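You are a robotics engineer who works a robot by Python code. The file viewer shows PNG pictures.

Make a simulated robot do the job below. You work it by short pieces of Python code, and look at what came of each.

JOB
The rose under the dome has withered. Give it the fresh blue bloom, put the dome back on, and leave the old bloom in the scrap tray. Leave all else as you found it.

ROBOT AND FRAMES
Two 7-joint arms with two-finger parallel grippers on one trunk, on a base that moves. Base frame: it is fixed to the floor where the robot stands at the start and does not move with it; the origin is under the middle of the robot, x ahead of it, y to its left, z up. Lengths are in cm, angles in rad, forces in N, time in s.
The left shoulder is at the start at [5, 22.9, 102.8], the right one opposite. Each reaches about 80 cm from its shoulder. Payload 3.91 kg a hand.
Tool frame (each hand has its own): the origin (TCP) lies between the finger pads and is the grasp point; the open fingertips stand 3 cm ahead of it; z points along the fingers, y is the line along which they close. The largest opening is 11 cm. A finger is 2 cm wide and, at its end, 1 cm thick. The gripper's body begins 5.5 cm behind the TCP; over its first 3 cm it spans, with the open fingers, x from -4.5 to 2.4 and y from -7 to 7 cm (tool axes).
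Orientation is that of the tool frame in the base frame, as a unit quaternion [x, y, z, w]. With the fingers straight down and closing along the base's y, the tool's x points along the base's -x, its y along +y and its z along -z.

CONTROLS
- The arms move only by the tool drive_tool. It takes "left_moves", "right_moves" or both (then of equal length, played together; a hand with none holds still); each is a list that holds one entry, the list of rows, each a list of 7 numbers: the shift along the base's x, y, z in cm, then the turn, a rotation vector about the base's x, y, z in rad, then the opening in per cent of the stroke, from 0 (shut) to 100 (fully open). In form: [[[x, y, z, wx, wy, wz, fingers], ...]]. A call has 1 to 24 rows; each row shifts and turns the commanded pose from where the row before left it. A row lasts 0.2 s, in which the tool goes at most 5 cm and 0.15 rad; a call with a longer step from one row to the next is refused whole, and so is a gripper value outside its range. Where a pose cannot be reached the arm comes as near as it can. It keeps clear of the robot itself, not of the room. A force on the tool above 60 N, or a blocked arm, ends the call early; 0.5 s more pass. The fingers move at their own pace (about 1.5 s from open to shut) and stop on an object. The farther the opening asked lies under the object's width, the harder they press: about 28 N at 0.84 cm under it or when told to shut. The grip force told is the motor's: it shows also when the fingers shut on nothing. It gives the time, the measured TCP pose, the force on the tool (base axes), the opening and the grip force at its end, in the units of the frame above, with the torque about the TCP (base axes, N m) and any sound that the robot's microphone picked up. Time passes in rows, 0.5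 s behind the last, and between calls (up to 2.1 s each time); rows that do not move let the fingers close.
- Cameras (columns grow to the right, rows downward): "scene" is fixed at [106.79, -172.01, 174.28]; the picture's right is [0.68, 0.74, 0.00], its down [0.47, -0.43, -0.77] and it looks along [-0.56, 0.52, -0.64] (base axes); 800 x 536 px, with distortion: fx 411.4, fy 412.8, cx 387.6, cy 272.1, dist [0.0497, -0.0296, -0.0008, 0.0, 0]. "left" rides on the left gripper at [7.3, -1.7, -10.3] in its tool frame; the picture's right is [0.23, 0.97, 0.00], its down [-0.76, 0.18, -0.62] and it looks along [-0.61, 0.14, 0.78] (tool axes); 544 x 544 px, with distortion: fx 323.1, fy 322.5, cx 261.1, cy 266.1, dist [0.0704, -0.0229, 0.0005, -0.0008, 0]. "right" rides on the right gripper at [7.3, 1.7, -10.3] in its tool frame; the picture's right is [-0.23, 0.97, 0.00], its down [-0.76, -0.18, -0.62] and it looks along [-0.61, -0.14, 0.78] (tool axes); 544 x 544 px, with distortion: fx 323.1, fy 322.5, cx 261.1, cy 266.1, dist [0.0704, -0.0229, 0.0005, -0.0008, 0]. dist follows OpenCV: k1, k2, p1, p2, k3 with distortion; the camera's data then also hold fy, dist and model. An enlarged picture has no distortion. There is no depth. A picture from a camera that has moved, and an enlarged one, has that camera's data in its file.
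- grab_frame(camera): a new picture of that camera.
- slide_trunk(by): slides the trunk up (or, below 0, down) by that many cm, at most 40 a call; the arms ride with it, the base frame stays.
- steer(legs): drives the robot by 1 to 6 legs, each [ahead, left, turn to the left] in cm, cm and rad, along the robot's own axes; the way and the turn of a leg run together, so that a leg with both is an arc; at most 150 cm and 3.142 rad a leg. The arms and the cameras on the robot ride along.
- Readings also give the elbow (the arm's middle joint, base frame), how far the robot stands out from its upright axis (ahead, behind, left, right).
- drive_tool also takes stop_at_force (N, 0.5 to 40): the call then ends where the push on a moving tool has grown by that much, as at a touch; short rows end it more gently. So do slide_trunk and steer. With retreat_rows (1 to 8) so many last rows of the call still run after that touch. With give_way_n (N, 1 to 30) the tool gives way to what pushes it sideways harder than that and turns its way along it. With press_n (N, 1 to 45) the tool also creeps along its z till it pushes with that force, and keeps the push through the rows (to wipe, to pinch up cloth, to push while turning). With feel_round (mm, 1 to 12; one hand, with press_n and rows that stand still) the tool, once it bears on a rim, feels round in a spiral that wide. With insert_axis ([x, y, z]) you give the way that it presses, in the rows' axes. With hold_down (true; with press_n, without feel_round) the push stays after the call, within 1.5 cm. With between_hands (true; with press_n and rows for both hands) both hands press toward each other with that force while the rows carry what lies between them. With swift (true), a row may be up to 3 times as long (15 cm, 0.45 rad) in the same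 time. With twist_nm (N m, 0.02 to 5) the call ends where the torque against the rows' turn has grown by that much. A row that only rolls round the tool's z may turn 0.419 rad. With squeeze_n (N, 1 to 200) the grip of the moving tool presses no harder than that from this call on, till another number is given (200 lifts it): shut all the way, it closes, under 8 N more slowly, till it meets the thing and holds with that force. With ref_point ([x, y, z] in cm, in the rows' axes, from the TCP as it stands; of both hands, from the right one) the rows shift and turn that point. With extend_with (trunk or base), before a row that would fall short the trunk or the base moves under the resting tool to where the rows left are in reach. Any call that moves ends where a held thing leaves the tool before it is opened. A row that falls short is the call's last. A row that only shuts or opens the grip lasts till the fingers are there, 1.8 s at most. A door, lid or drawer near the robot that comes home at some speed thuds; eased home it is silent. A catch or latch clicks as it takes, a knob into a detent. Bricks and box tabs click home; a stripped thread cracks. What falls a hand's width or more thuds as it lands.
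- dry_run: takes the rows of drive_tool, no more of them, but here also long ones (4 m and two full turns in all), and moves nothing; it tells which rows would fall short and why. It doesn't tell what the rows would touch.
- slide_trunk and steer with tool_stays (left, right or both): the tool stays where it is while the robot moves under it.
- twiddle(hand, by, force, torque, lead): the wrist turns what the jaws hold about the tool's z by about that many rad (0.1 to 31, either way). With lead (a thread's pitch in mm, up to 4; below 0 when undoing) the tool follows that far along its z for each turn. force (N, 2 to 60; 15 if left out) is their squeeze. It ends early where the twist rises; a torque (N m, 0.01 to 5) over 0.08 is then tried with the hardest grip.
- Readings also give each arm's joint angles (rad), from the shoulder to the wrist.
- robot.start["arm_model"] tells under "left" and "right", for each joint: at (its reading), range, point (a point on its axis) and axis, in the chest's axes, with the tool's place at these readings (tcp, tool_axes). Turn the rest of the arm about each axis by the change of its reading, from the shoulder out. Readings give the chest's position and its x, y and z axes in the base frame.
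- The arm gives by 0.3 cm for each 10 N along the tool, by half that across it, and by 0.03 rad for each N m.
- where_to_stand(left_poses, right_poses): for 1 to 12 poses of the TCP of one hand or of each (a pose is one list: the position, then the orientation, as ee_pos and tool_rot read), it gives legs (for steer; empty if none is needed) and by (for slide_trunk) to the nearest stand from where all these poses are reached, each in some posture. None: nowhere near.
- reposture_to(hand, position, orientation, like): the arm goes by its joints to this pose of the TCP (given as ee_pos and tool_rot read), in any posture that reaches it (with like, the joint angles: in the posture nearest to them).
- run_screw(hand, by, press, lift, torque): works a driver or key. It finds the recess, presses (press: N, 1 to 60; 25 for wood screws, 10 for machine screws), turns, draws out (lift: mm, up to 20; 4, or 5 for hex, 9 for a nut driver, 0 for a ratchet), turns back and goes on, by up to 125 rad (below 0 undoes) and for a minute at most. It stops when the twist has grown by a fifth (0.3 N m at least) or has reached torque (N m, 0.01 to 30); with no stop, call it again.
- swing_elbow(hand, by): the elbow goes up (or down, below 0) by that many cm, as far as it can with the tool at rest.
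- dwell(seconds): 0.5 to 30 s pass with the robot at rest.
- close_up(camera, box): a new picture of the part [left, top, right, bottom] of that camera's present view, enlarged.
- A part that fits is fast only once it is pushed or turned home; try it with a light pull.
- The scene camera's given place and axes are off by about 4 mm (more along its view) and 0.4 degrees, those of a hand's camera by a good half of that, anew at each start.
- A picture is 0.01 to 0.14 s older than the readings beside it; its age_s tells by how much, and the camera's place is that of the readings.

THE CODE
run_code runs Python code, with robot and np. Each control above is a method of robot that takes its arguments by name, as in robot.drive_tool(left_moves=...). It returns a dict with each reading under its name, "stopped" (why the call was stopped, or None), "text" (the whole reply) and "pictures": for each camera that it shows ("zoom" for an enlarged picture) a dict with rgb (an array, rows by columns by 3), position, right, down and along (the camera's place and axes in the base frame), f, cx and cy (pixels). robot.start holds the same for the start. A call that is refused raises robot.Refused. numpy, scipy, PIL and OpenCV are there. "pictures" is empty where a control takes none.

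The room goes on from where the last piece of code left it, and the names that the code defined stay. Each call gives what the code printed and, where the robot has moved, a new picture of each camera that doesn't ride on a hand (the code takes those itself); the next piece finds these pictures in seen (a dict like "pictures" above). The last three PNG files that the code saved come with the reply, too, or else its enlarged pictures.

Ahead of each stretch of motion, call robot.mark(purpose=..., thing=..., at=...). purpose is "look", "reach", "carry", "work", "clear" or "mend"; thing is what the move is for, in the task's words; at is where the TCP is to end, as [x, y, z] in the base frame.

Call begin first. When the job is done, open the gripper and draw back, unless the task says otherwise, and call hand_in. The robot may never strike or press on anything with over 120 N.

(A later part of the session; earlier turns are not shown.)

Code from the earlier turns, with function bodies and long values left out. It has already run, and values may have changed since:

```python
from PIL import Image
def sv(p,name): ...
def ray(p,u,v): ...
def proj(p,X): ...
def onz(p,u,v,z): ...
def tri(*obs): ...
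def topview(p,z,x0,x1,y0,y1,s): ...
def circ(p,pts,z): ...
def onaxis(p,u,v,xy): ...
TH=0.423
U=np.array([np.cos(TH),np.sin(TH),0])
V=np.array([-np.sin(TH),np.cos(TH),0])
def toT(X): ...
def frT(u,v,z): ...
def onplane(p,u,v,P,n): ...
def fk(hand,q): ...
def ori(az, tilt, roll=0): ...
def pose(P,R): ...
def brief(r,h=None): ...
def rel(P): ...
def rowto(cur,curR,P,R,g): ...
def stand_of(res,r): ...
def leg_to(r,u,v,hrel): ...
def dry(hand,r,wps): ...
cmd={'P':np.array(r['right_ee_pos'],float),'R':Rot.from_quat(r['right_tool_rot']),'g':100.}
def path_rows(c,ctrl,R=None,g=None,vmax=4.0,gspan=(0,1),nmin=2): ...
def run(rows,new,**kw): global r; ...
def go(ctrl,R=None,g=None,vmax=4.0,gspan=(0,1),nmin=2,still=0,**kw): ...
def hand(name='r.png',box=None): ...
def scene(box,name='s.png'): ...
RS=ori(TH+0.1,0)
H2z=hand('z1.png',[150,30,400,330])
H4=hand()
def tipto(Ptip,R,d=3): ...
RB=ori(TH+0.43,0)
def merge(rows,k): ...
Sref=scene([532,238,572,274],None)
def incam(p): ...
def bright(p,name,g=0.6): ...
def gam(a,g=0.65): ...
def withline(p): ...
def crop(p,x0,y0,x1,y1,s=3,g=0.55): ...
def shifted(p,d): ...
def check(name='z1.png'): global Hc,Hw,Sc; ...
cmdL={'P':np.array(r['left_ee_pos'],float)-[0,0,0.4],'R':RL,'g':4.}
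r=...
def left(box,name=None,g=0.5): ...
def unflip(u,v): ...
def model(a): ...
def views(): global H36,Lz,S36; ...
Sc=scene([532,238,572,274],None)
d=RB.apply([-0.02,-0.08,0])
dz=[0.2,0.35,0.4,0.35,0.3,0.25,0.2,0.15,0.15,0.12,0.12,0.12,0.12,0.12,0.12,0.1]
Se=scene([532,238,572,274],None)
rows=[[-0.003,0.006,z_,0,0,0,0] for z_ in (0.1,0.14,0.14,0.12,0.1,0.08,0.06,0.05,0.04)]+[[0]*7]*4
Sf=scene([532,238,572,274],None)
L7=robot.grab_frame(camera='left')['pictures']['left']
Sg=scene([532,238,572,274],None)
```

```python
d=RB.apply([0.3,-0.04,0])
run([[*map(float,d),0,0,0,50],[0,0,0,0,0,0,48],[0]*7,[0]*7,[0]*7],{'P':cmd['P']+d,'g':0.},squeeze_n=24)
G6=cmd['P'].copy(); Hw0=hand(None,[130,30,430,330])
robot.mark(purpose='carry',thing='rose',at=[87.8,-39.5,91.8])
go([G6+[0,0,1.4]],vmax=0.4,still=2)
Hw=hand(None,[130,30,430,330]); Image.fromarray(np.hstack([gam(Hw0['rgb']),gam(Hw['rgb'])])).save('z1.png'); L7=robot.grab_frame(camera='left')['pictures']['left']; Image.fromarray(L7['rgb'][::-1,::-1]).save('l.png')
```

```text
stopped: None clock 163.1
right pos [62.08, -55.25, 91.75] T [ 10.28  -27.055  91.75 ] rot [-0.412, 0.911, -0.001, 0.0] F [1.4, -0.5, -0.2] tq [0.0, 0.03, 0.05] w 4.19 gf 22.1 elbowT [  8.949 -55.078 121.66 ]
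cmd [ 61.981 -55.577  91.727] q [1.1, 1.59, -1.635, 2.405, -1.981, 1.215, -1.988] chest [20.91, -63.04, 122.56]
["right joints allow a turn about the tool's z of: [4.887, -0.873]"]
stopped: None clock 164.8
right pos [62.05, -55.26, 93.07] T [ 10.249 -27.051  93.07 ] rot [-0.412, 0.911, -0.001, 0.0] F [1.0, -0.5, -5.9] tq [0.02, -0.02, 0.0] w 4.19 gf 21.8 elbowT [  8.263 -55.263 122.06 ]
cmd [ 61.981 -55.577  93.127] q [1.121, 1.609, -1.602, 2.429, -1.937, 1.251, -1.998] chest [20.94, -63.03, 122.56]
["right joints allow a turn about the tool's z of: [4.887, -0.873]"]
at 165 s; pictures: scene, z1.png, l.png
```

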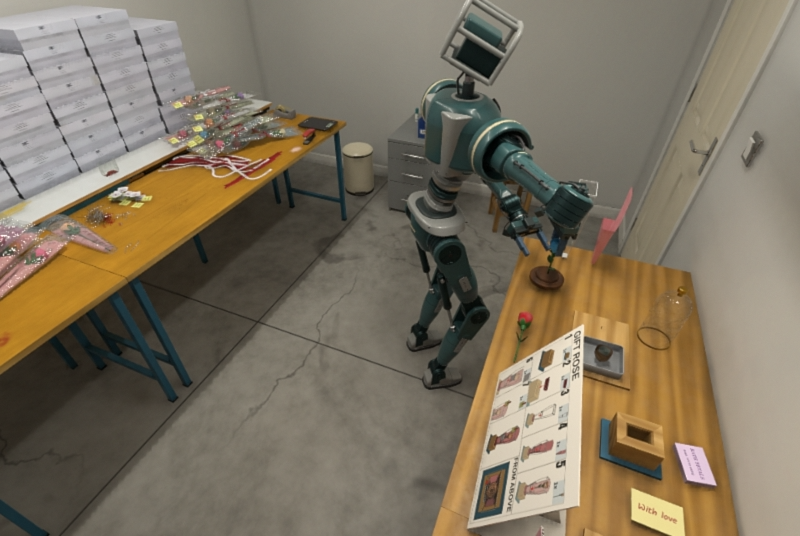

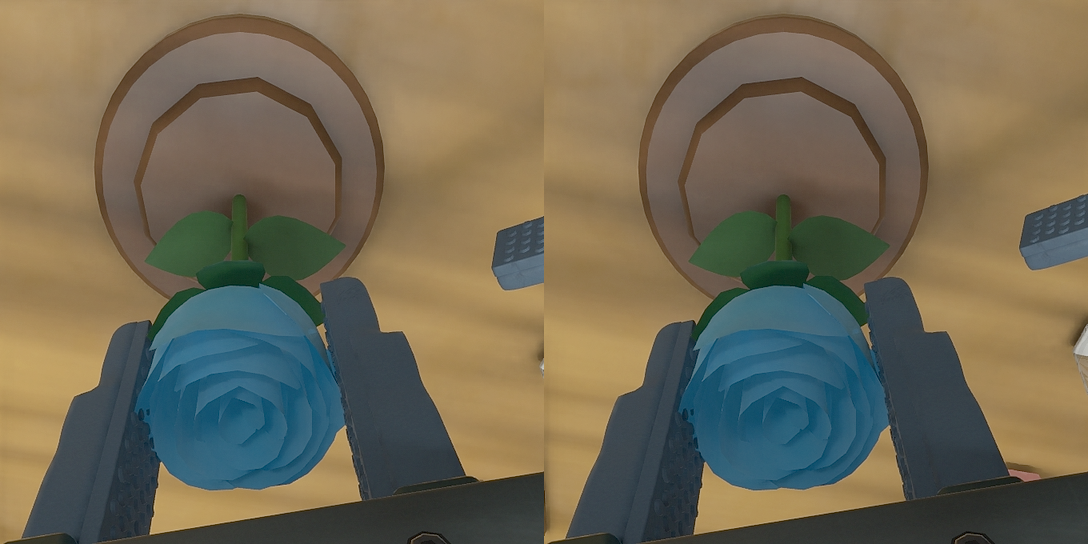

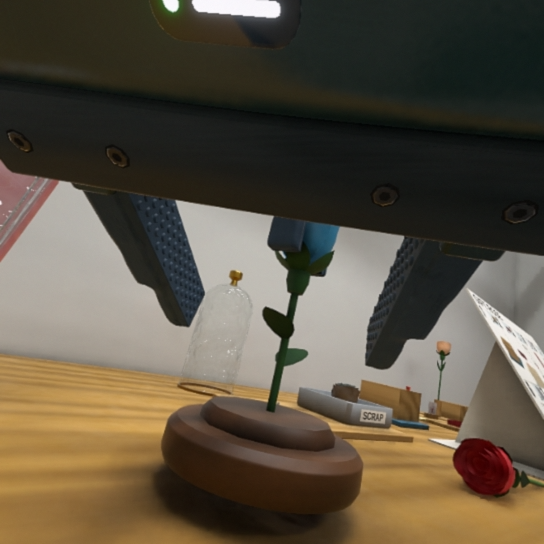

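```python
RF=ori(TH+0.23,0); FP=np.array([87.68,-39.75,93.1])
rowsR,newR,QR=path_rows(cmd,[frT(20,-28.3,93.3),frT(30,-28.8,93.3),FP],R=RF,nmin=24)
rowsL,newL,QL=path_rows(cmdL,[frT(-2,-14,90),frT(-5,-6,98)],R=ori(TH-0.5,0.8),nmin=24)
t=robot.dry_run(left_moves=[rowsL],right_moves=[rowsR])['text']; print(t)
robot.mark(purpose='carry',thing='rose',at=[87.75,-39.53,91.75])
if t.startswith('every'):
    run(rowsR,newR,left_moves=[rowsL]); cmdL.update(newL)
    if not r['stopped'] and r['right_contact_force'][2]<-4:
        dzz=r['right_ee_pos'][2]-91.75+0.22
        go([cmd['P']-[0,0,dzz]],vmax=0.35,still=3)
Hw=hand('z1.png',[130,30,430,330]); S40=scene([505,170,720,345])
```

```text
every row is in reach
stopped: None clock 170.2
right pos [87.75, -39.64, 92.99] T [ 40.096 -23.358  92.99 ] rot [-0.318, 0.948, 0.002, 0.002] F [-0.4, 0.3, -6.6] tq [-0.01, 0.01, 0.01] w 4.19 gf 21.9 elbowT [ 16.902 -41.967 118.39 ]
cmd [ 87.68 -39.75  93.1 ] q [1.302, 1.07, -1.499, 1.124, -1.616, 1.361, -2.621] chest [20.95, -63.08, 122.6]
["left joints allow a turn about the tool's z of: [1.396, -1.92]", "right joints allow a turn about the tool's z of: [5.585, -0.349]"]
stopped: None clock 172.3
right pos [87.81, -39.63, 91.65] T [ 40.154 -23.373  91.65 ] rot [-0.318, 0.948, 0.003, 0.002] F [0.1, 1.5, -4.0] tq [0.09, 0.02, -0.02] w 4.19 gf 22.2 elbowT [ 17.094 -41.736 117.64 ]
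cmd [ 87.68 -39.75  91.64] q [1.276, 1.058, -1.501, 1.107, -1.614, 1.33, -2.628] chest [20.93, -63.08, 122.61]
["right joints allow a turn about the tool's z of: [5.585, -0.349]"]
at 172 s; pictures: scene, z1.png, s.png
```

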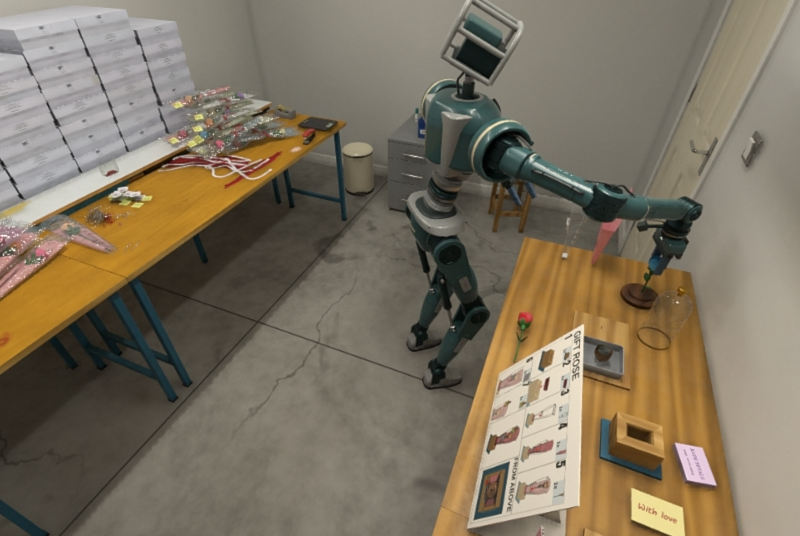

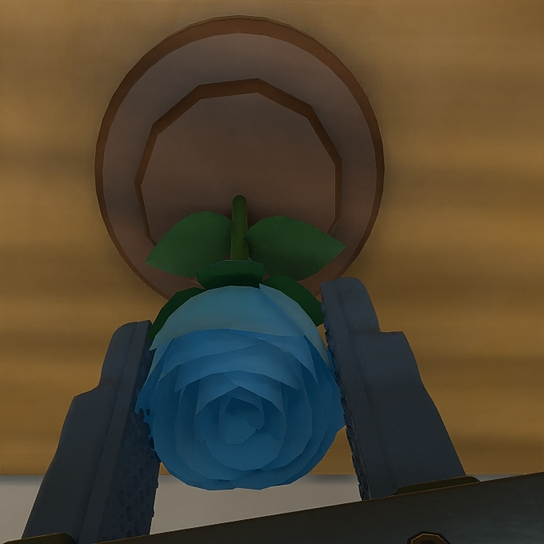

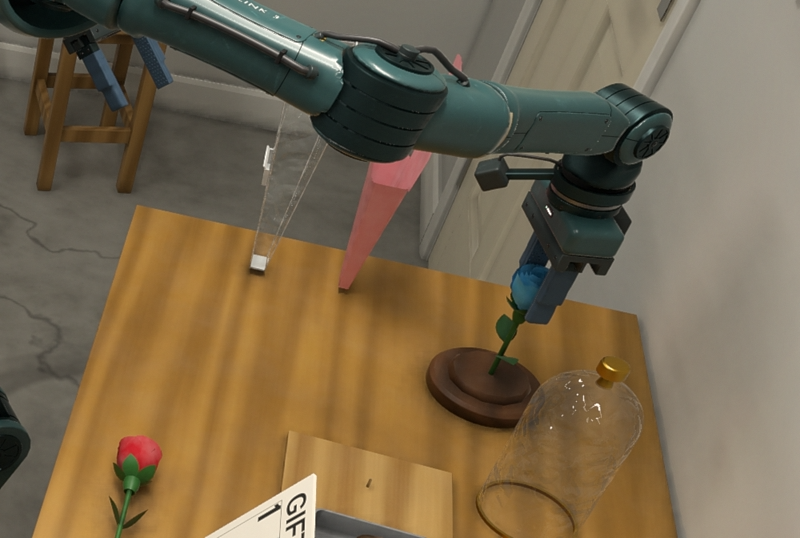

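```python
robot.mark(purpose='carry',thing='rose',at=[87.8,-39.6,91.55])
run([[0,0.03,-0.08,0,0,0,0]]*2+[[0]*7]*2+[[0,0,0,0,0,0,48]],{'P':cmd['P']+[0,0.06,-0.16],'g':48.})
Hw0=hand(None,[130,30,430,330])
robot.mark(purpose='reach',thing='blue bloom',at=[87.8,-39.6,93.3])
go([cmd['P']+[0,0,1.75]],vmax=0.7,still=1)
Hw=hand(None,[130,30,430,330]); Image.fromarray(np.hstack([gam(Hw0['rgb']),gam(Hw['rgb'])])).save('z1.png'); S41=scene([632,250,680,290],'z2.png')
```

```text
stopped: None clock 173.7
right pos [87.75, -39.48, 91.39] T [ 40.161 -23.212  91.39 ] rot [-0.318, 0.948, 0.001, 0.002] F [-0.2, 0.0, 0.2] tq [0.0, -0.01, -0.01] w 5.29 gf 0.0 elbowT [ 17.384 -41.482 117.51 ]
cmd [ 87.68 -39.69  91.48] q [1.271, 1.049, -1.504, 1.094, -1.618, 1.328, -2.63] chest [20.88, -63.1, 122.54]
["right joints allow a turn about the tool's z of: [5.585, -0.349]"]
stopped: None clock 174.9
right pos [87.73, -39.35, 93.28] T [ 40.196 -23.085  93.28 ] rot [-0.318, 0.948, 0.001, 0.003] F [0.4, 0.0, 0.4] tq [-0.03, 0.0, 0.0] w 5.29 gf 0.0 elbowT [ 17.183 -41.49  119.01 ]
cmd [ 87.68 -39.69  93.23] q [1.335, 1.063, -1.55, 1.117, -1.595, 1.349, -2.621] chest [20.87, -63.09, 122.54]
["right joints allow a turn about the tool's z of: [5.585, -0.349]"]
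at 175 s; pictures: scene, z1.png, z2.png
```

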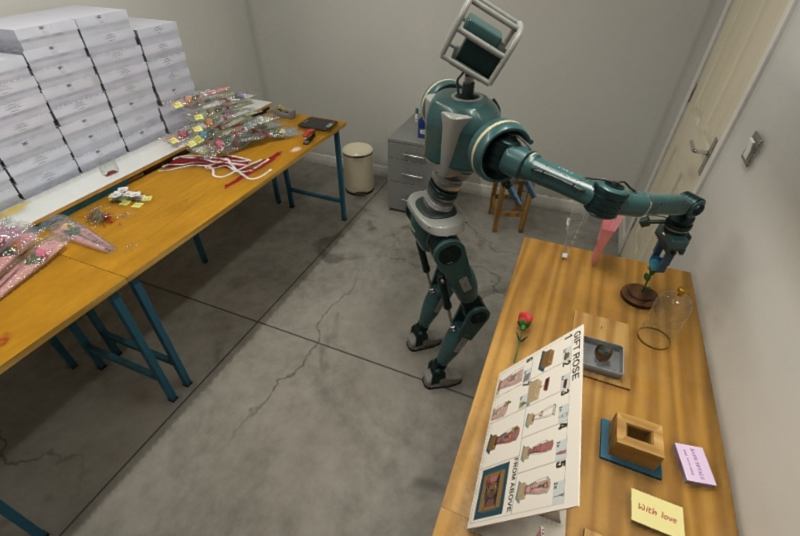

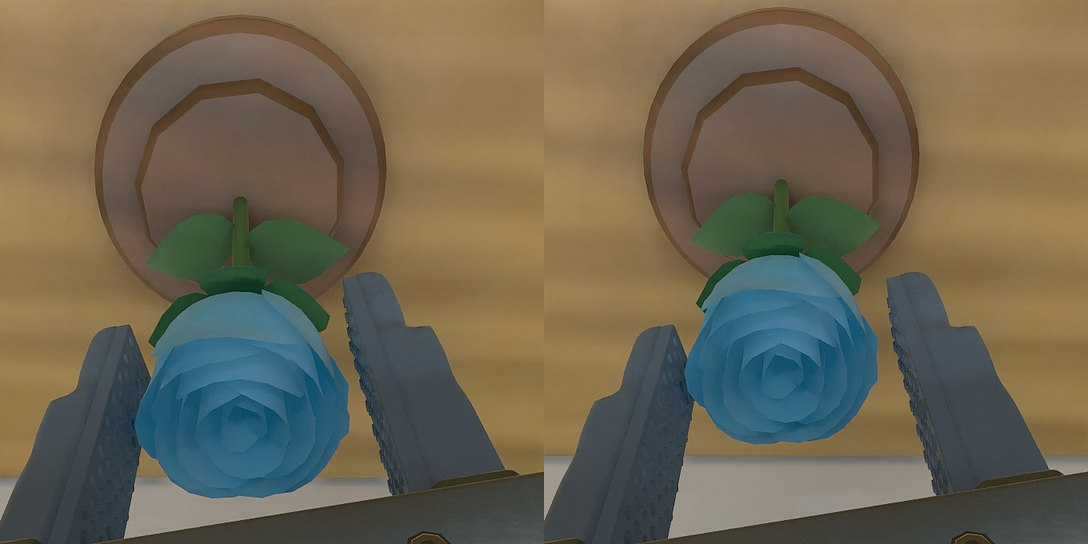

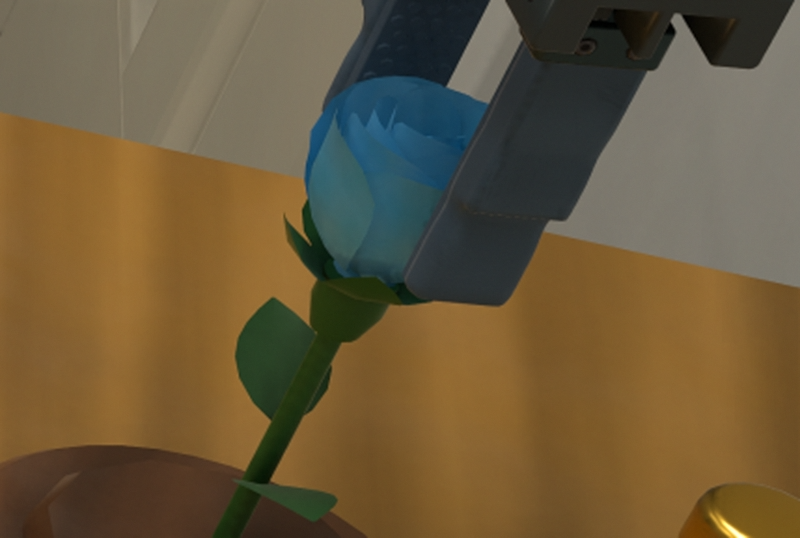

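```python
robot.mark(purpose='work',thing='blue bloom',at=[87.78,-39.45,93.15])
d=RF.apply([0.0,-0.1,0])
run([[*map(float,d),0,0,0,46],[0]*7,[0]*7,[0]*7],{'P':cmd['P']+d,'g':0.},squeeze_n=20)
G7=cmd['P'].copy(); Hw0=hand(None,[211,130,311,230]); Sa=scene([640,255,668,278],None)
go([G7+[0,0,1.9]],vmax=0.55,still=1)
Hw=hand(None,[211,130,311,230]); Image.fromarray(np.hstack([gam(Hw0['rgb']),gam(Hw['rgb'])])).save('z1.png'); Sb2=scene([640,255,668,278],None)
Image.fromarray(np.hstack([gam(Sa['rgb'])[:,150:650],gam(Sb2['rgb'])[:,150:650]])).save('z2.png')
```

```text
stopped: None clock 176.2
right pos [87.65, -39.61, 93.14] T [ 40.017 -23.289  93.14 ] rot [-0.318, 0.948, 0.001, 0.003] F [-0.1, 0.0, -0.3] tq [0.0, 0.03, 0.04] w 4.08 gf 16.7 elbowT [ 17.512 -41.441 118.59 ]
cmd [ 87.741 -39.769  93.23 ] q [1.335, 1.068, -1.55, 1.122, -1.595, 1.349, -2.621] chest [20.88, -63.09, 122.54]
["right joints allow a turn about the tool's z of: [5.585, -0.349]"]
stopped: None clock 177.7
right pos [87.67, -39.57, 95.15] T [ 40.051 -23.261  95.15 ] rot [-0.318, 0.948, 0.001, 0.003] F [1.0, -0.6, 0.0] tq [0.02, 0.03, 0.0] w 4.08 gf 17.1 elbowT [ 17.213 -42.129 119.35 ]
cmd [ 87.741 -39.769  95.13 ] q [1.367, 1.086, -1.539, 1.152, -1.6, 1.393, -2.609] chest [20.88, -63.09, 122.54]
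["right joints allow a turn about the tool's z of: [5.585, -0.349]"]
at 178 s; pictures: scene, z1.png, z2.png
```

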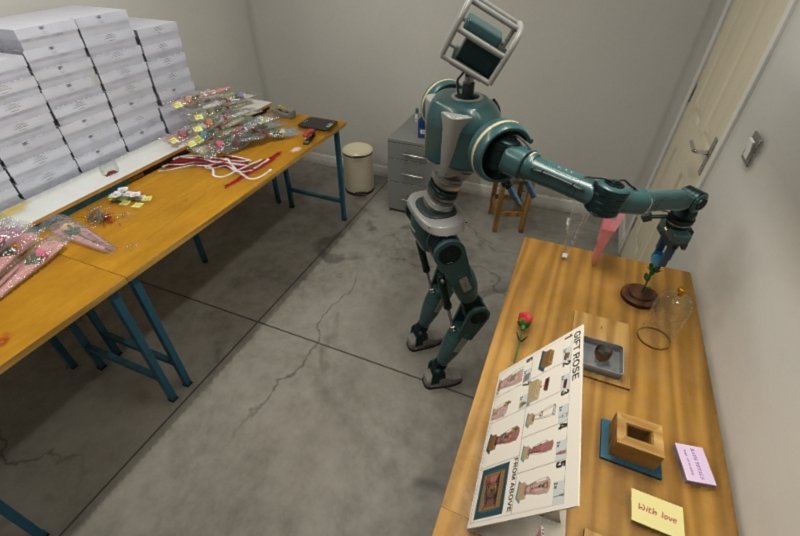

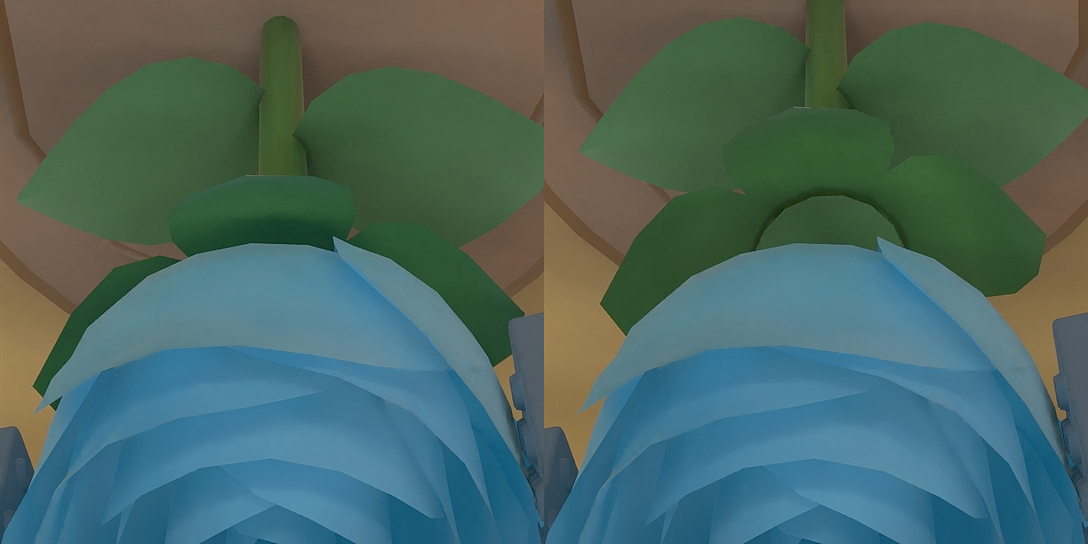

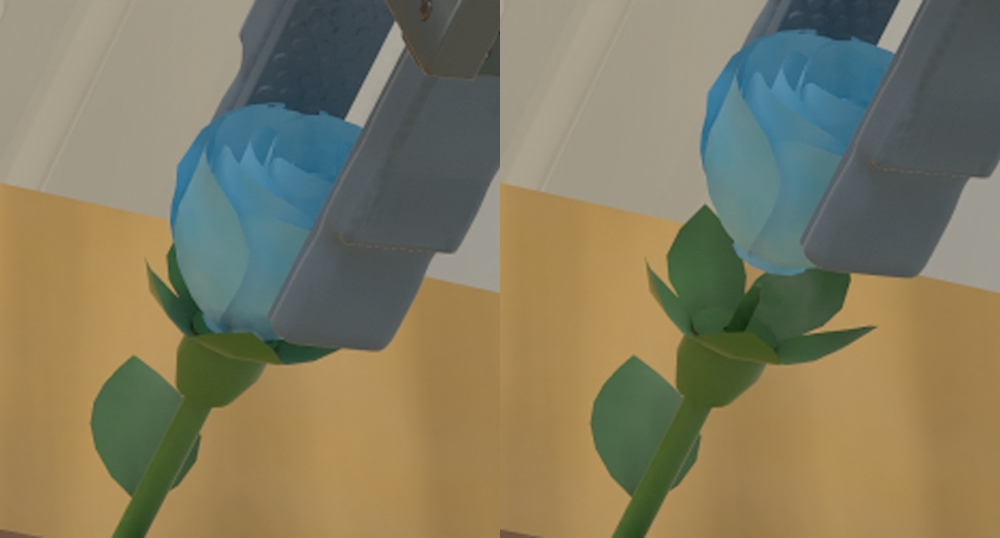

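```python
robot.mark(purpose='work',thing='blue bloom',at=[87.75,-39.55,93.05])
d=0.08*U+0.03*V
dz=[0.2,0.3,0.35,0.3,0.25,0.2,0.15,0.15,0.12,0.12,0.12,0.12,0.12,0.12,0.08]
rows=[[float(d[0]/2) if i<2 else 0,float(d[1]/2) if i<2 else 0,-z_,0,0,0,0] for i,z_ in enumerate(dz)]+[[0]*7]*3
run(rows,{'P':cmd['P']+d-[0,0,sum(dz)]},stop_at_force=28)
Sp=scene([640,255,668,278],None); Hp=hand(None,[211,130,311,230])
Image.fromarray(np.hstack([gam(Sa['rgb'])[:,150:650],gam(Sp['rgb'])[:,150:650]])).save('z2.png')
```

```text
stopped: None clock 181.5
right pos [87.72, -39.43, 93.05] T [ 40.154 -23.154  93.05 ] rot [-0.318, 0.948, 0.001, 0.003] F [-3.9, -3.0, 10.8] tq [-0.1, 0.04, 0.0] w 4.08 gf 16.6 elbowT [ 17.248 -41.224 118.46 ]
cmd [ 87.801 -39.709  92.43 ] q [1.325, 1.059, -1.541, 1.108, -1.597, 1.347, -2.627] chest [20.76, -63.12, 122.51]
["right joints allow a turn about the tool's z of: [5.585, -0.349]", 'heard: snap']
at 182 s; pictures: scene, z2.png
```

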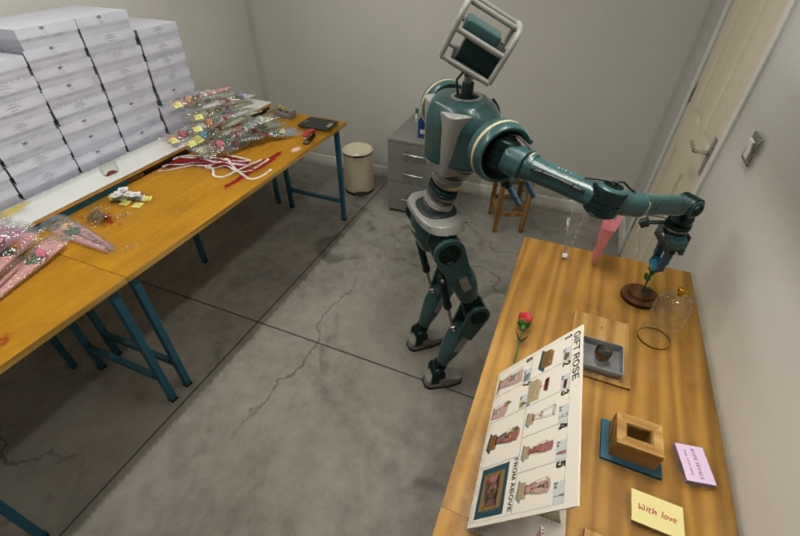

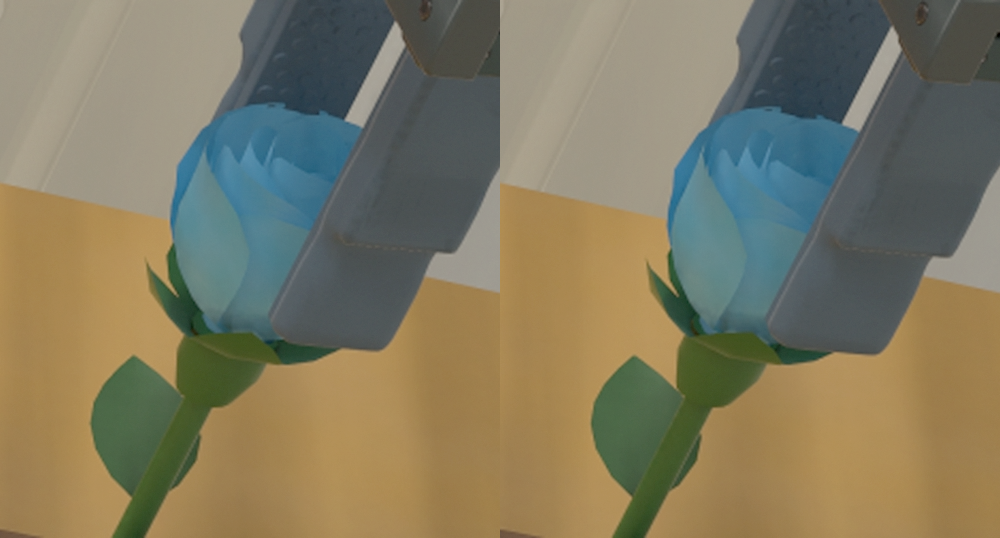

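```python
robot.mark(purpose='work',thing='blue bloom',at=[87.7,-39.5,93.6])
rows=[[-0.02,-0.015,0.085,0,0,0,0]]*4+[[0]*7]*3
run(rows,{'P':cmd['P']+np.array(rows)[:,:3].sum(0)})
if 'pop' not in r['text']:
    run([[0]*7]*4,{},squeeze_n=1)
Sq=scene([640,255,668,278],None); Hq=hand(None,[211,130,311,230])
Image.fromarray(np.hstack([gam(Sp['rgb'])[:,150:650],gam(Sq['rgb'])[:,150:650]])).save('z2.png')
```

```text
stopped: None clock 183.0
right pos [87.7, -39.42, 93.05] T [ 40.14  -23.137  93.05 ] rot [-0.319, 0.948, 0.001, 0.005] F [1.0, 0.1, 4.6] tq [-0.11, -0.02, -0.04] w 4.08 gf 16.5 elbowT [ 17.21  -41.722 118.69 ]
cmd [ 87.721 -39.769  92.77 ] q [1.326, 1.066, -1.543, 1.122, -1.604, 1.346, -2.618] chest [20.93, -63.11, 122.45]
["right joints allow a turn about the tool's z of: [5.585, -0.349]"]
stopped: None clock 184.0
right pos [87.75, -39.5, 92.99] T [ 40.153 -23.23   92.99 ] rot [-0.319, 0.948, 0.002, 0.002] F [-1.0, -0.2, 3.2] tq [0.0, -0.02, -0.04] w 4.19 gf 3.0 elbowT [ 16.931 -41.684 118.65 ]
cmd [ 87.721 -39.769  92.77 ] q [1.323, 1.063, -1.541, 1.115, -1.597, 1.344, -2.625] chest [20.93, -63.11, 122.45]
["right joints allow a turn about the tool's z of: [5.585, -0.349]"]
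at 184 s; pictures: scene, z2.png
```

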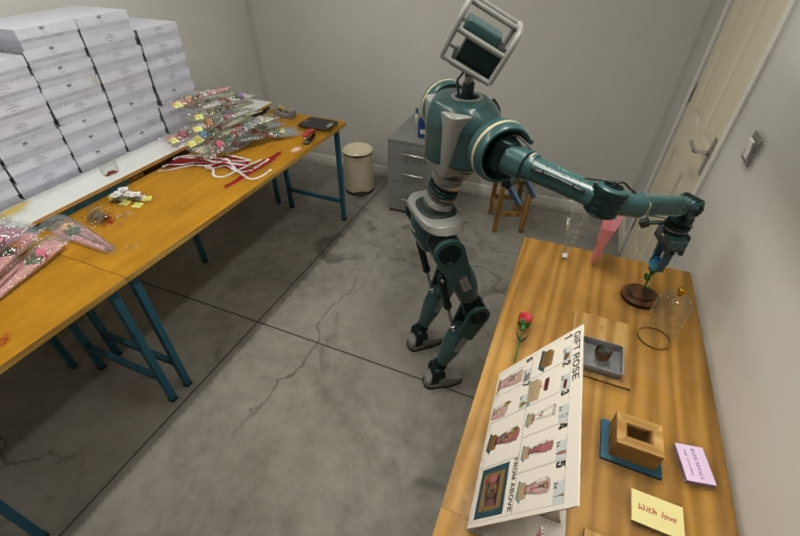

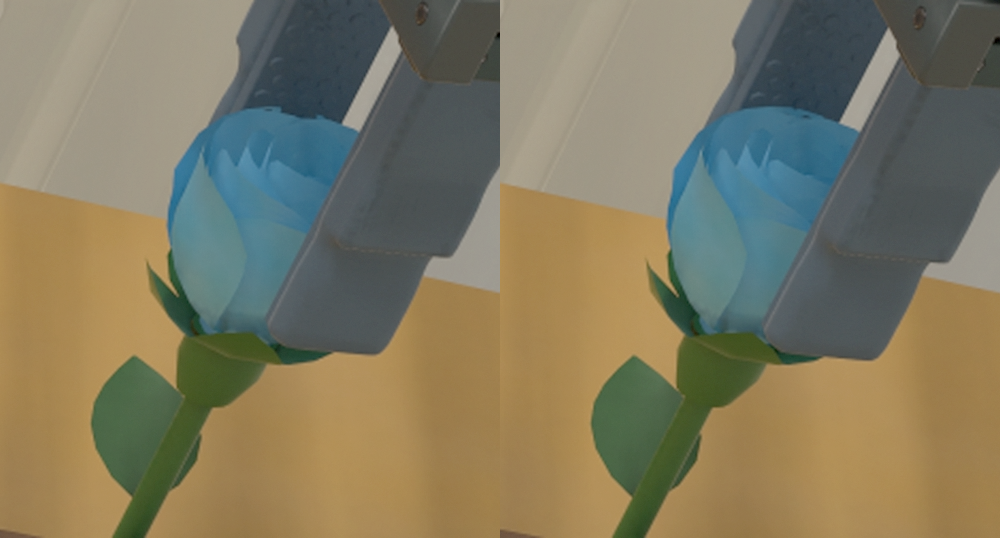

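```python
robot.mark(purpose='work',thing='blue bloom',at=[87.7,-39.5,93.15])
rows=[[-0.005,0,0.05,0,0,0,0]]*4+[[0]*7]*5
run(rows,{'P':cmd['P']+np.array(rows)[:,:3].sum(0)})
Sr=scene([640,255,668,278],None); Hr=hand(None,[211,130,311,230])
Image.fromarray(np.hstack([gam(Sq['rgb'])[:,150:650],gam(Sr['rgb'])[:,150:650]])).save('z2.png')
print([l for l in r['text'].split('\n') if 'force' in l])
```

```text
stopped: None clock 185.8
right pos [87.74, -39.53, 92.98] T [ 40.132 -23.253  92.98 ] rot [-0.318, 0.948, 0.0, 0.002] F [-0.4, 0.6, -3.5] tq [-0.01, -0.02, 0.0] w 4.16 gf 2.7 elbowT [ 16.931 -41.684 118.65 ]
cmd [ 87.701 -39.769  92.97 ] q [1.323, 1.066, -1.541, 1.121, -1.599, 1.347, -2.621] chest [21.03, -63.07, 122.52]
["right joints allow a turn about the tool's z of: [5.585, -0.349]"]
['left_contact_force: [-0.1, -0.1, 0.4]', 'left_mean force: [-0.17, -0.3, -0.1]', 'left_grip_force: 0.1', 'right_contact_force: [-0.4, 0.6, -3.5]', 'right_mean force: [0.01, 1.52, -2.29]', 'right_grip_force: 2.7']
at 186 s; pictures: scene, z2.png
```

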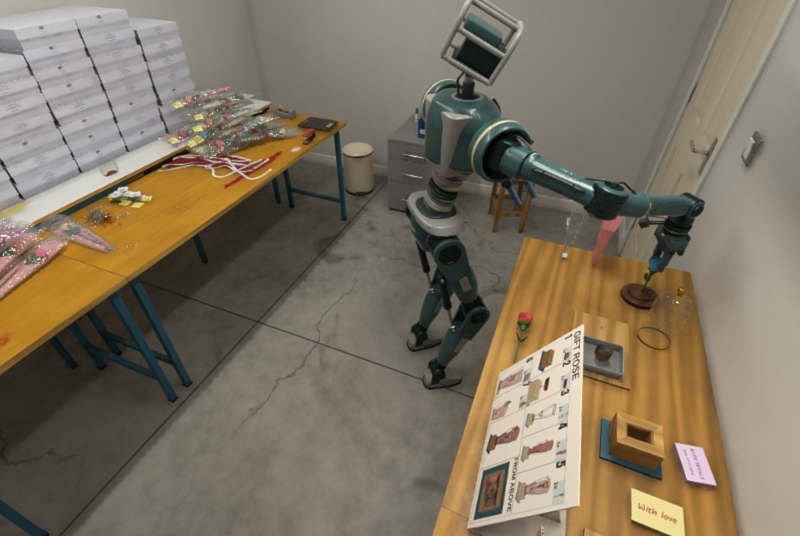

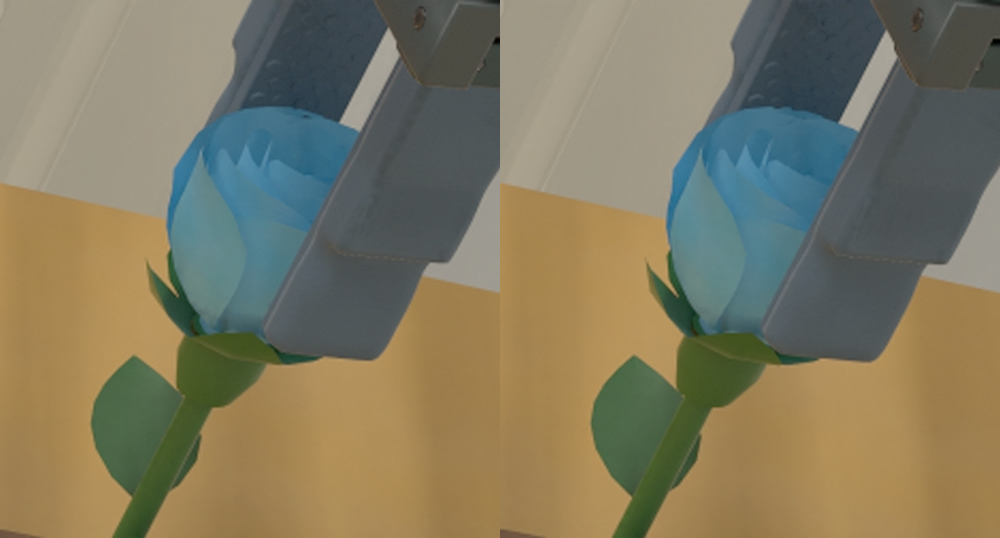

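```python
robot.mark(purpose='clear',thing='blue bloom',at=[87.7,-39.5,98])
run([[0,0,-0.05,0,0,0,52],[0,0,0,0,0,0,52]],{'P':cmd['P']-[0,0,0.05],'g':52.})
Ss=scene([640,255,668,278],None); Hs=hand(None,[130,30,430,330])
if 'pop' not in r['text'] and r['right_grip_width']>5.2:
    RD=ori(TH-0.1,0); DH=np.array([98.2,-54.5,101.8])
    robot.mark(purpose='reach',thing='dome',at=[98.3,-54.35,97.45])
    go([cmd['P']+[0,0,8],cmd['P']+[0,0,12],DH+[0,0,4],DH],R=RD,g=52,vmax=2.8,still=1)
H50=hand(); S50=scene([505,170,720,360]); St=scene([640,255,668,278],None)
Image.fromarray(np.hstack([gam(Sq['rgb'])[:,150:650],gam(St['rgb'])[:,150:650]])).save('z2.png')
```

```text
stopped: None clock 186.6
right pos [87.57, -39.43, 92.91] T [ 40.018 -23.093  92.91 ] rot [-0.318, 0.948, 0.001, 0.003] F [0.4, 0.9, -1.0] tq [-0.03, -0.01, -0.01] w 5.68 gf 0.0 elbowT [ 16.931 -41.684 118.65 ]
cmd [ 87.701 -39.769  92.92 ] q [1.325, 1.066, -1.541, 1.122, -1.599, 1.347, -2.62] chest [21.0, -63.1, 122.52]
["right joints allow a turn about the tool's z of: [5.585, -0.349]"]
stopped: None clock 189.9
right pos [98.22, -54.24, 101.59] T [ 43.65  -40.969 101.59 ] rot [-0.161, 0.987, 0.002, 0.0] F [1.2, 0.6, -0.2] tq [0.01, 0.0, 0.0] w 5.68 gf 0.1 elbowT [ 14.345 -48.427 121.57 ]
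cmd [ 98.2 -54.5 101.8] q [1.44, 1.306, -1.45, 0.922, -1.592, 1.543, -2.738] chest [21.01, -63.09, 122.52]
["right joints allow a turn about the tool's z of: [5.585, -0.175]"]
at 190 s; pictures: scene, r.png, s.png, z2.png
```

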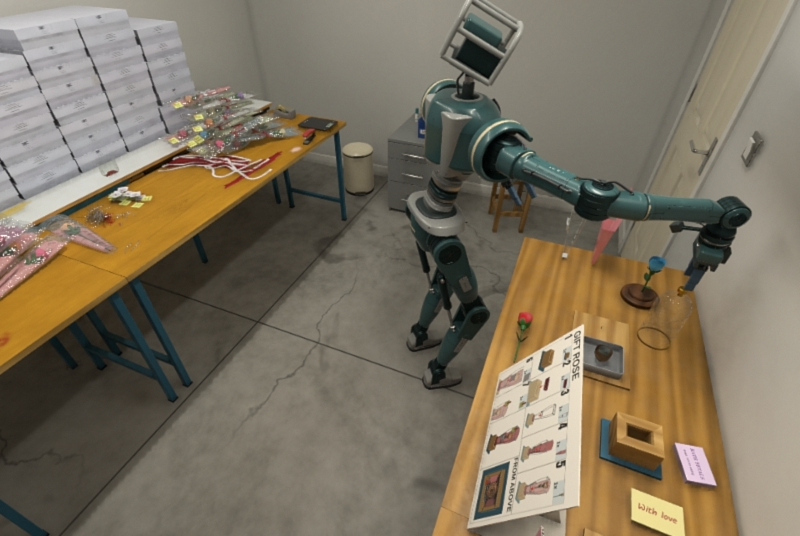

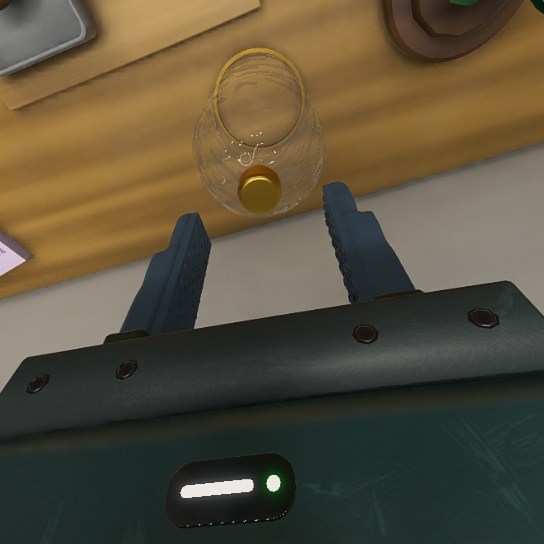

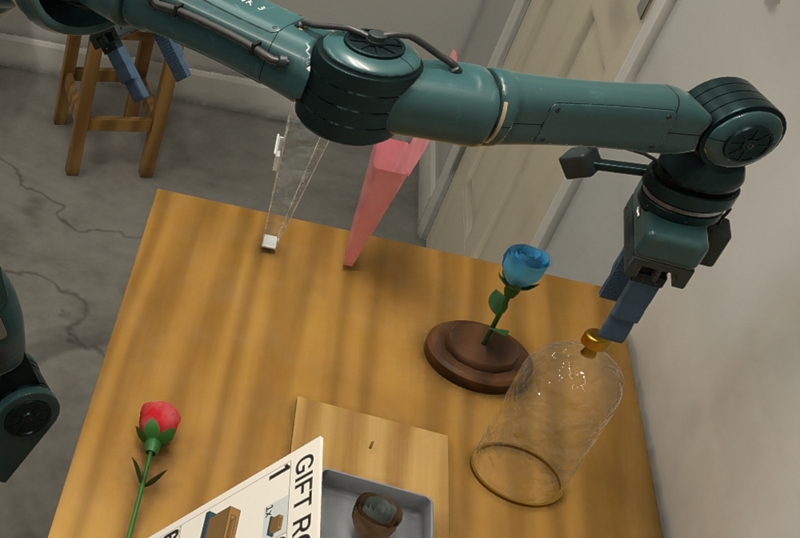

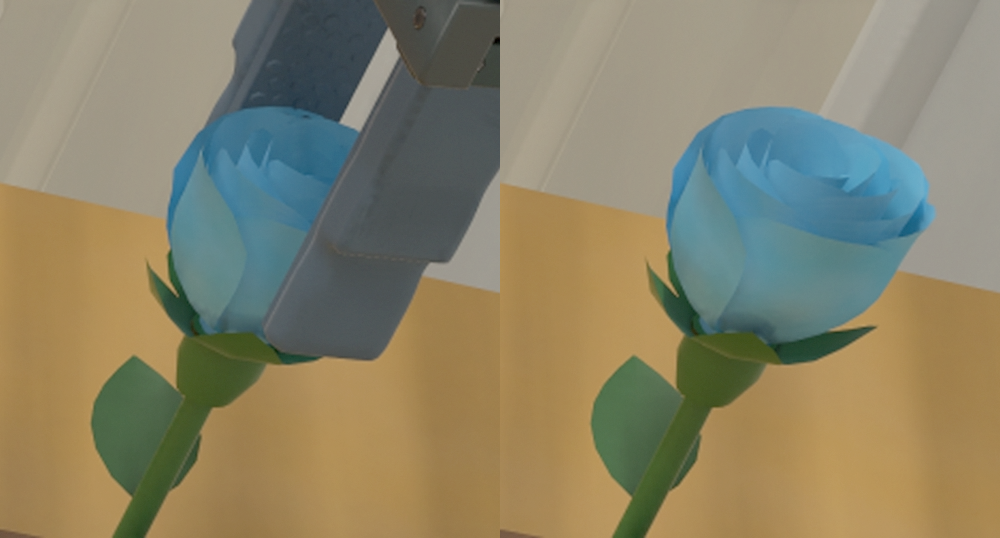

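```python
k0=onz(incam(H2z),249,375,1.45); k1=onz(incam(H50),259,196,5.6); print(k0,k1)
ring0=circ(incam(H4),[(212,105),(225,66),(262,51),(298,66),(312,105),(298,143),(262,159),(225,143)],21.3)[0]
ring1=circ(incam(H50),[(216,98),(228,64),(259,50),(291,64),(303,98),(291,132),(259,147),(228,132)],25.5)[0]; print(ring0,ring1)
dk=np.array([*(k1-k0)[:2],0]); GD=cmd['P']+RD.apply(dk); GD[2]=97.5
robot.mark(purpose='reach',thing='dome',at=[float(x) for x in GD])
go([GD+[0,0,2],GD],g=40,vmax=1.3,stop_at_force=4)
if not r['stopped']: run([[0]*7]*2,{'g':0.},squeeze_n=25)
H51z=hand(None,[150,30,400,330]); Image.fromarray(np.hstack([gam(H2z['rgb']),gam(H51z['rgb'])])).save('z1.png'); S51=scene([630,260,720,355])
```

```text
[-0.389 -0.04   1.45 ] [-0.386 -0.209  5.6  ]
[0.034 0.069 4.431] [-0.199 -0.206  4.321]
stopped: None clock 192.1
right pos [98.38, -54.52, 97.47] T [ 43.68 -41.29  97.47] rot [-0.161, 0.987, 0.002, -0.001] F [0.2, 0.3, -0.4] tq [0.02, 0.01, -0.01] w 4.26 gf 0.2 elbowT [ 14.426 -47.564 120.16 ]
cmd [ 98.251 -54.662  97.5  ] q [1.339, 1.29, -1.466, 0.892, -1.545, 1.44, -2.754] chest [21.0, -63.1, 122.52]
["right joints allow a turn about the tool's z of: [5.76, -0.175]"]
stopped: None clock 193.3
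right pos [98.39, -54.5, 97.49] T [ 43.698 -41.276  97.49 ] rot [-0.161, 0.987, 0.001, 0.0] F [-0.6, 0.4, -0.5] tq [-0.01, 0.01, -0.03] w 2.28 gf 24.6 elbowT [ 14.426 -47.564 120.16 ]
cmd [ 98.251 -54.662  97.5  ] q [1.34, 1.288, -1.466, 0.892, -1.545, 1.44, -2.754] chest [21.0, -63.09, 122.52]
["right joints allow a turn about the tool's z of: [5.76, -0.175]"]
at 193 s; pictures: scene, z1.png, s.png
```

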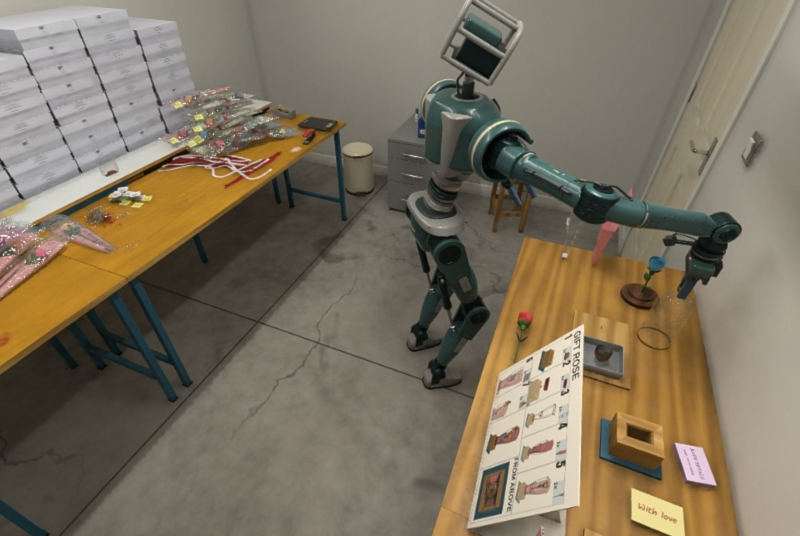

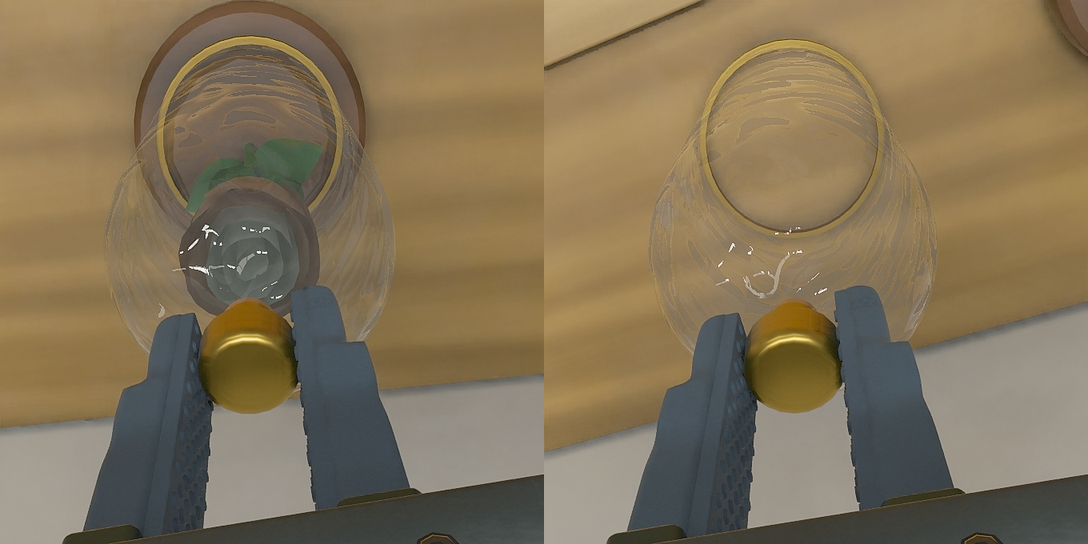

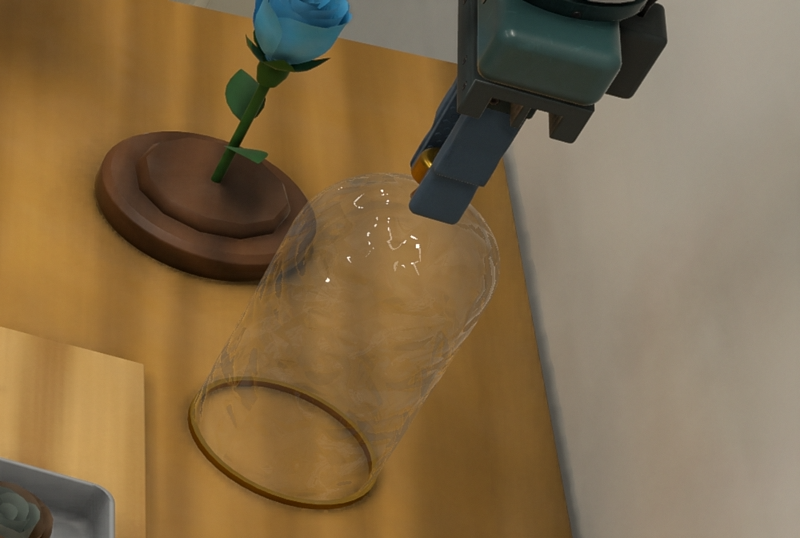

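```python
DT=np.array([87.72,-39.78,117.0])
ctrl=[cmd['P']+[0,0,16],cmd['P']+[-1,1.5,23],DT+[1.5,-2,1.8],DT]
rows,new,Q=path_rows(cmd,ctrl,R=RS,vmax=2.5)
dd=np.linalg.norm(Q[:,:2]-DT[:2],axis=1); print(Q[dd<9,2].min()-21.85,len(rows))
t=robot.dry_run(right_moves=[rows])['text']; print(t)
robot.mark(purpose='carry',thing='dome',at=[87.75,-39.55,99.3])
if t.startswith('every') and Q[dd<9,2].min()-21.85>94.5: run(rows+[[0]*7]*min(2,24-len(rows)),new)
H52=hand(); H52z=hand('z1.png',[190,10,340,170]); S52=scene([600,180,740,315])
```

```text
95.15 21
every row is in reach
stopped: None clock 198.0
right pos [87.59, -39.54, 116.94] T [ 39.991 -23.201 116.94 ] rot [-0.255, 0.967, 0.001, 0.0] F [-0.1, 0.1, -0.6] tq [-0.02, -0.02, 0.03] w 2.28 gf 24.9 elbowT [ 17.582 -40.409 126.42 ]
cmd [ 87.72 -39.78 117.  ] q [1.751, 1.031, -1.389, 1.07, -1.651, 1.909, -2.51] chest [21.13, -63.09, 122.7]
["right joints allow a turn about the tool's z of: [5.411, -0.349]"]
at 198 s; pictures: scene, r.png, z1.png, s.png
```

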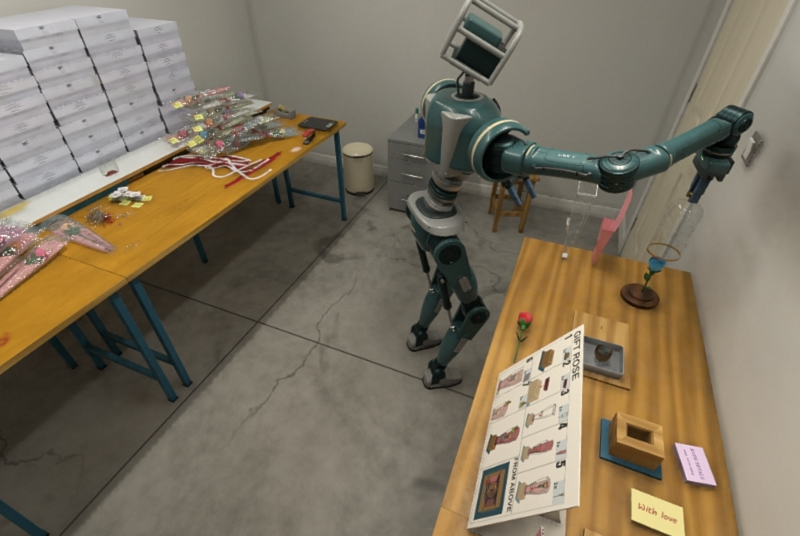

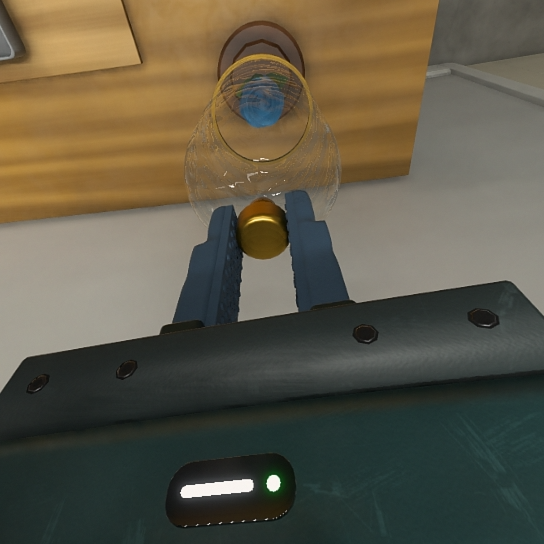

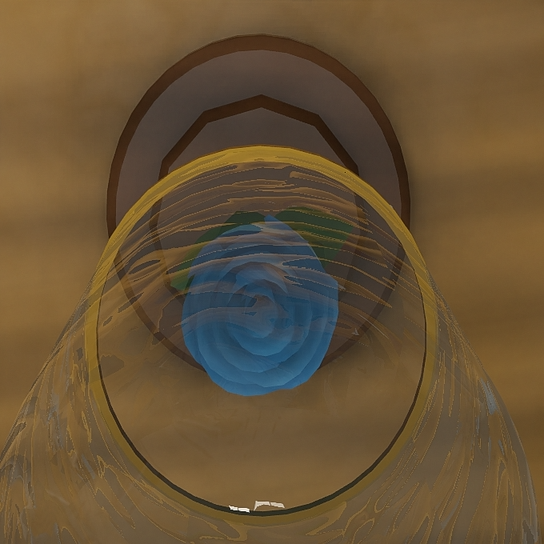

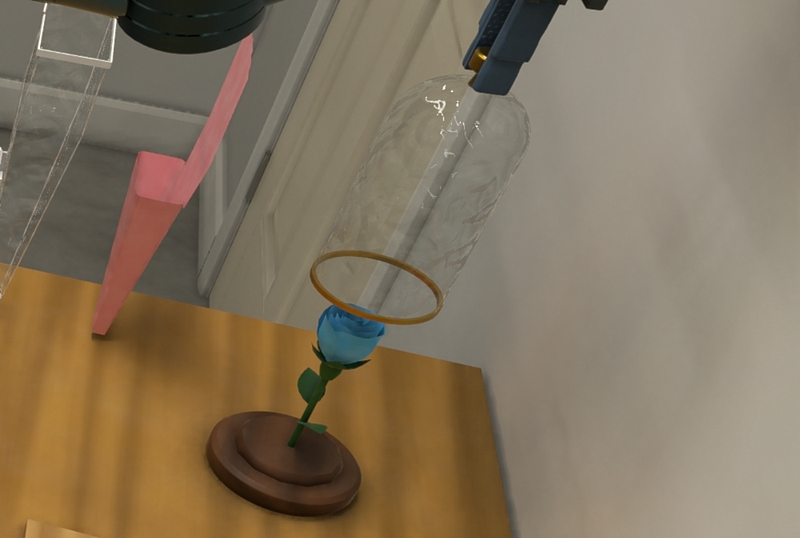

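```python
robot.mark(purpose='carry',thing='dome',at=[87.75,-39.55,99.3])
go([np.array([DT[0],DT[1],101.1])],vmax=1.7,still=1)
H53z=hand(None,[180,20,345,185]); S53=scene([612,270,670,315],'s.png'); Image.fromarray(gam(H53z['rgb'])).save('z1.png')
```

```text
stopped: None clock 201.5
right pos [87.91, -39.59, 100.99] T [ 40.262 -23.378 100.99 ] rot [-0.255, 0.967, 0.001, 0.0] F [0.3, 0.3, -1.8] tq [0.01, 0.0, 0.0] w 2.28 gf 24.9 elbowT [ 17.084 -42.685 120.55 ]
cmd [ 87.72 -39.78 101.1 ] q [1.424, 1.103, -1.429, 1.178, -1.634, 1.555, -2.473] chest [21.13, -63.09, 122.7]
["right joints allow a turn about the tool's z of: [5.411, -0.524]"]
at 202 s; pictures: scene, s.png, z1.png
```

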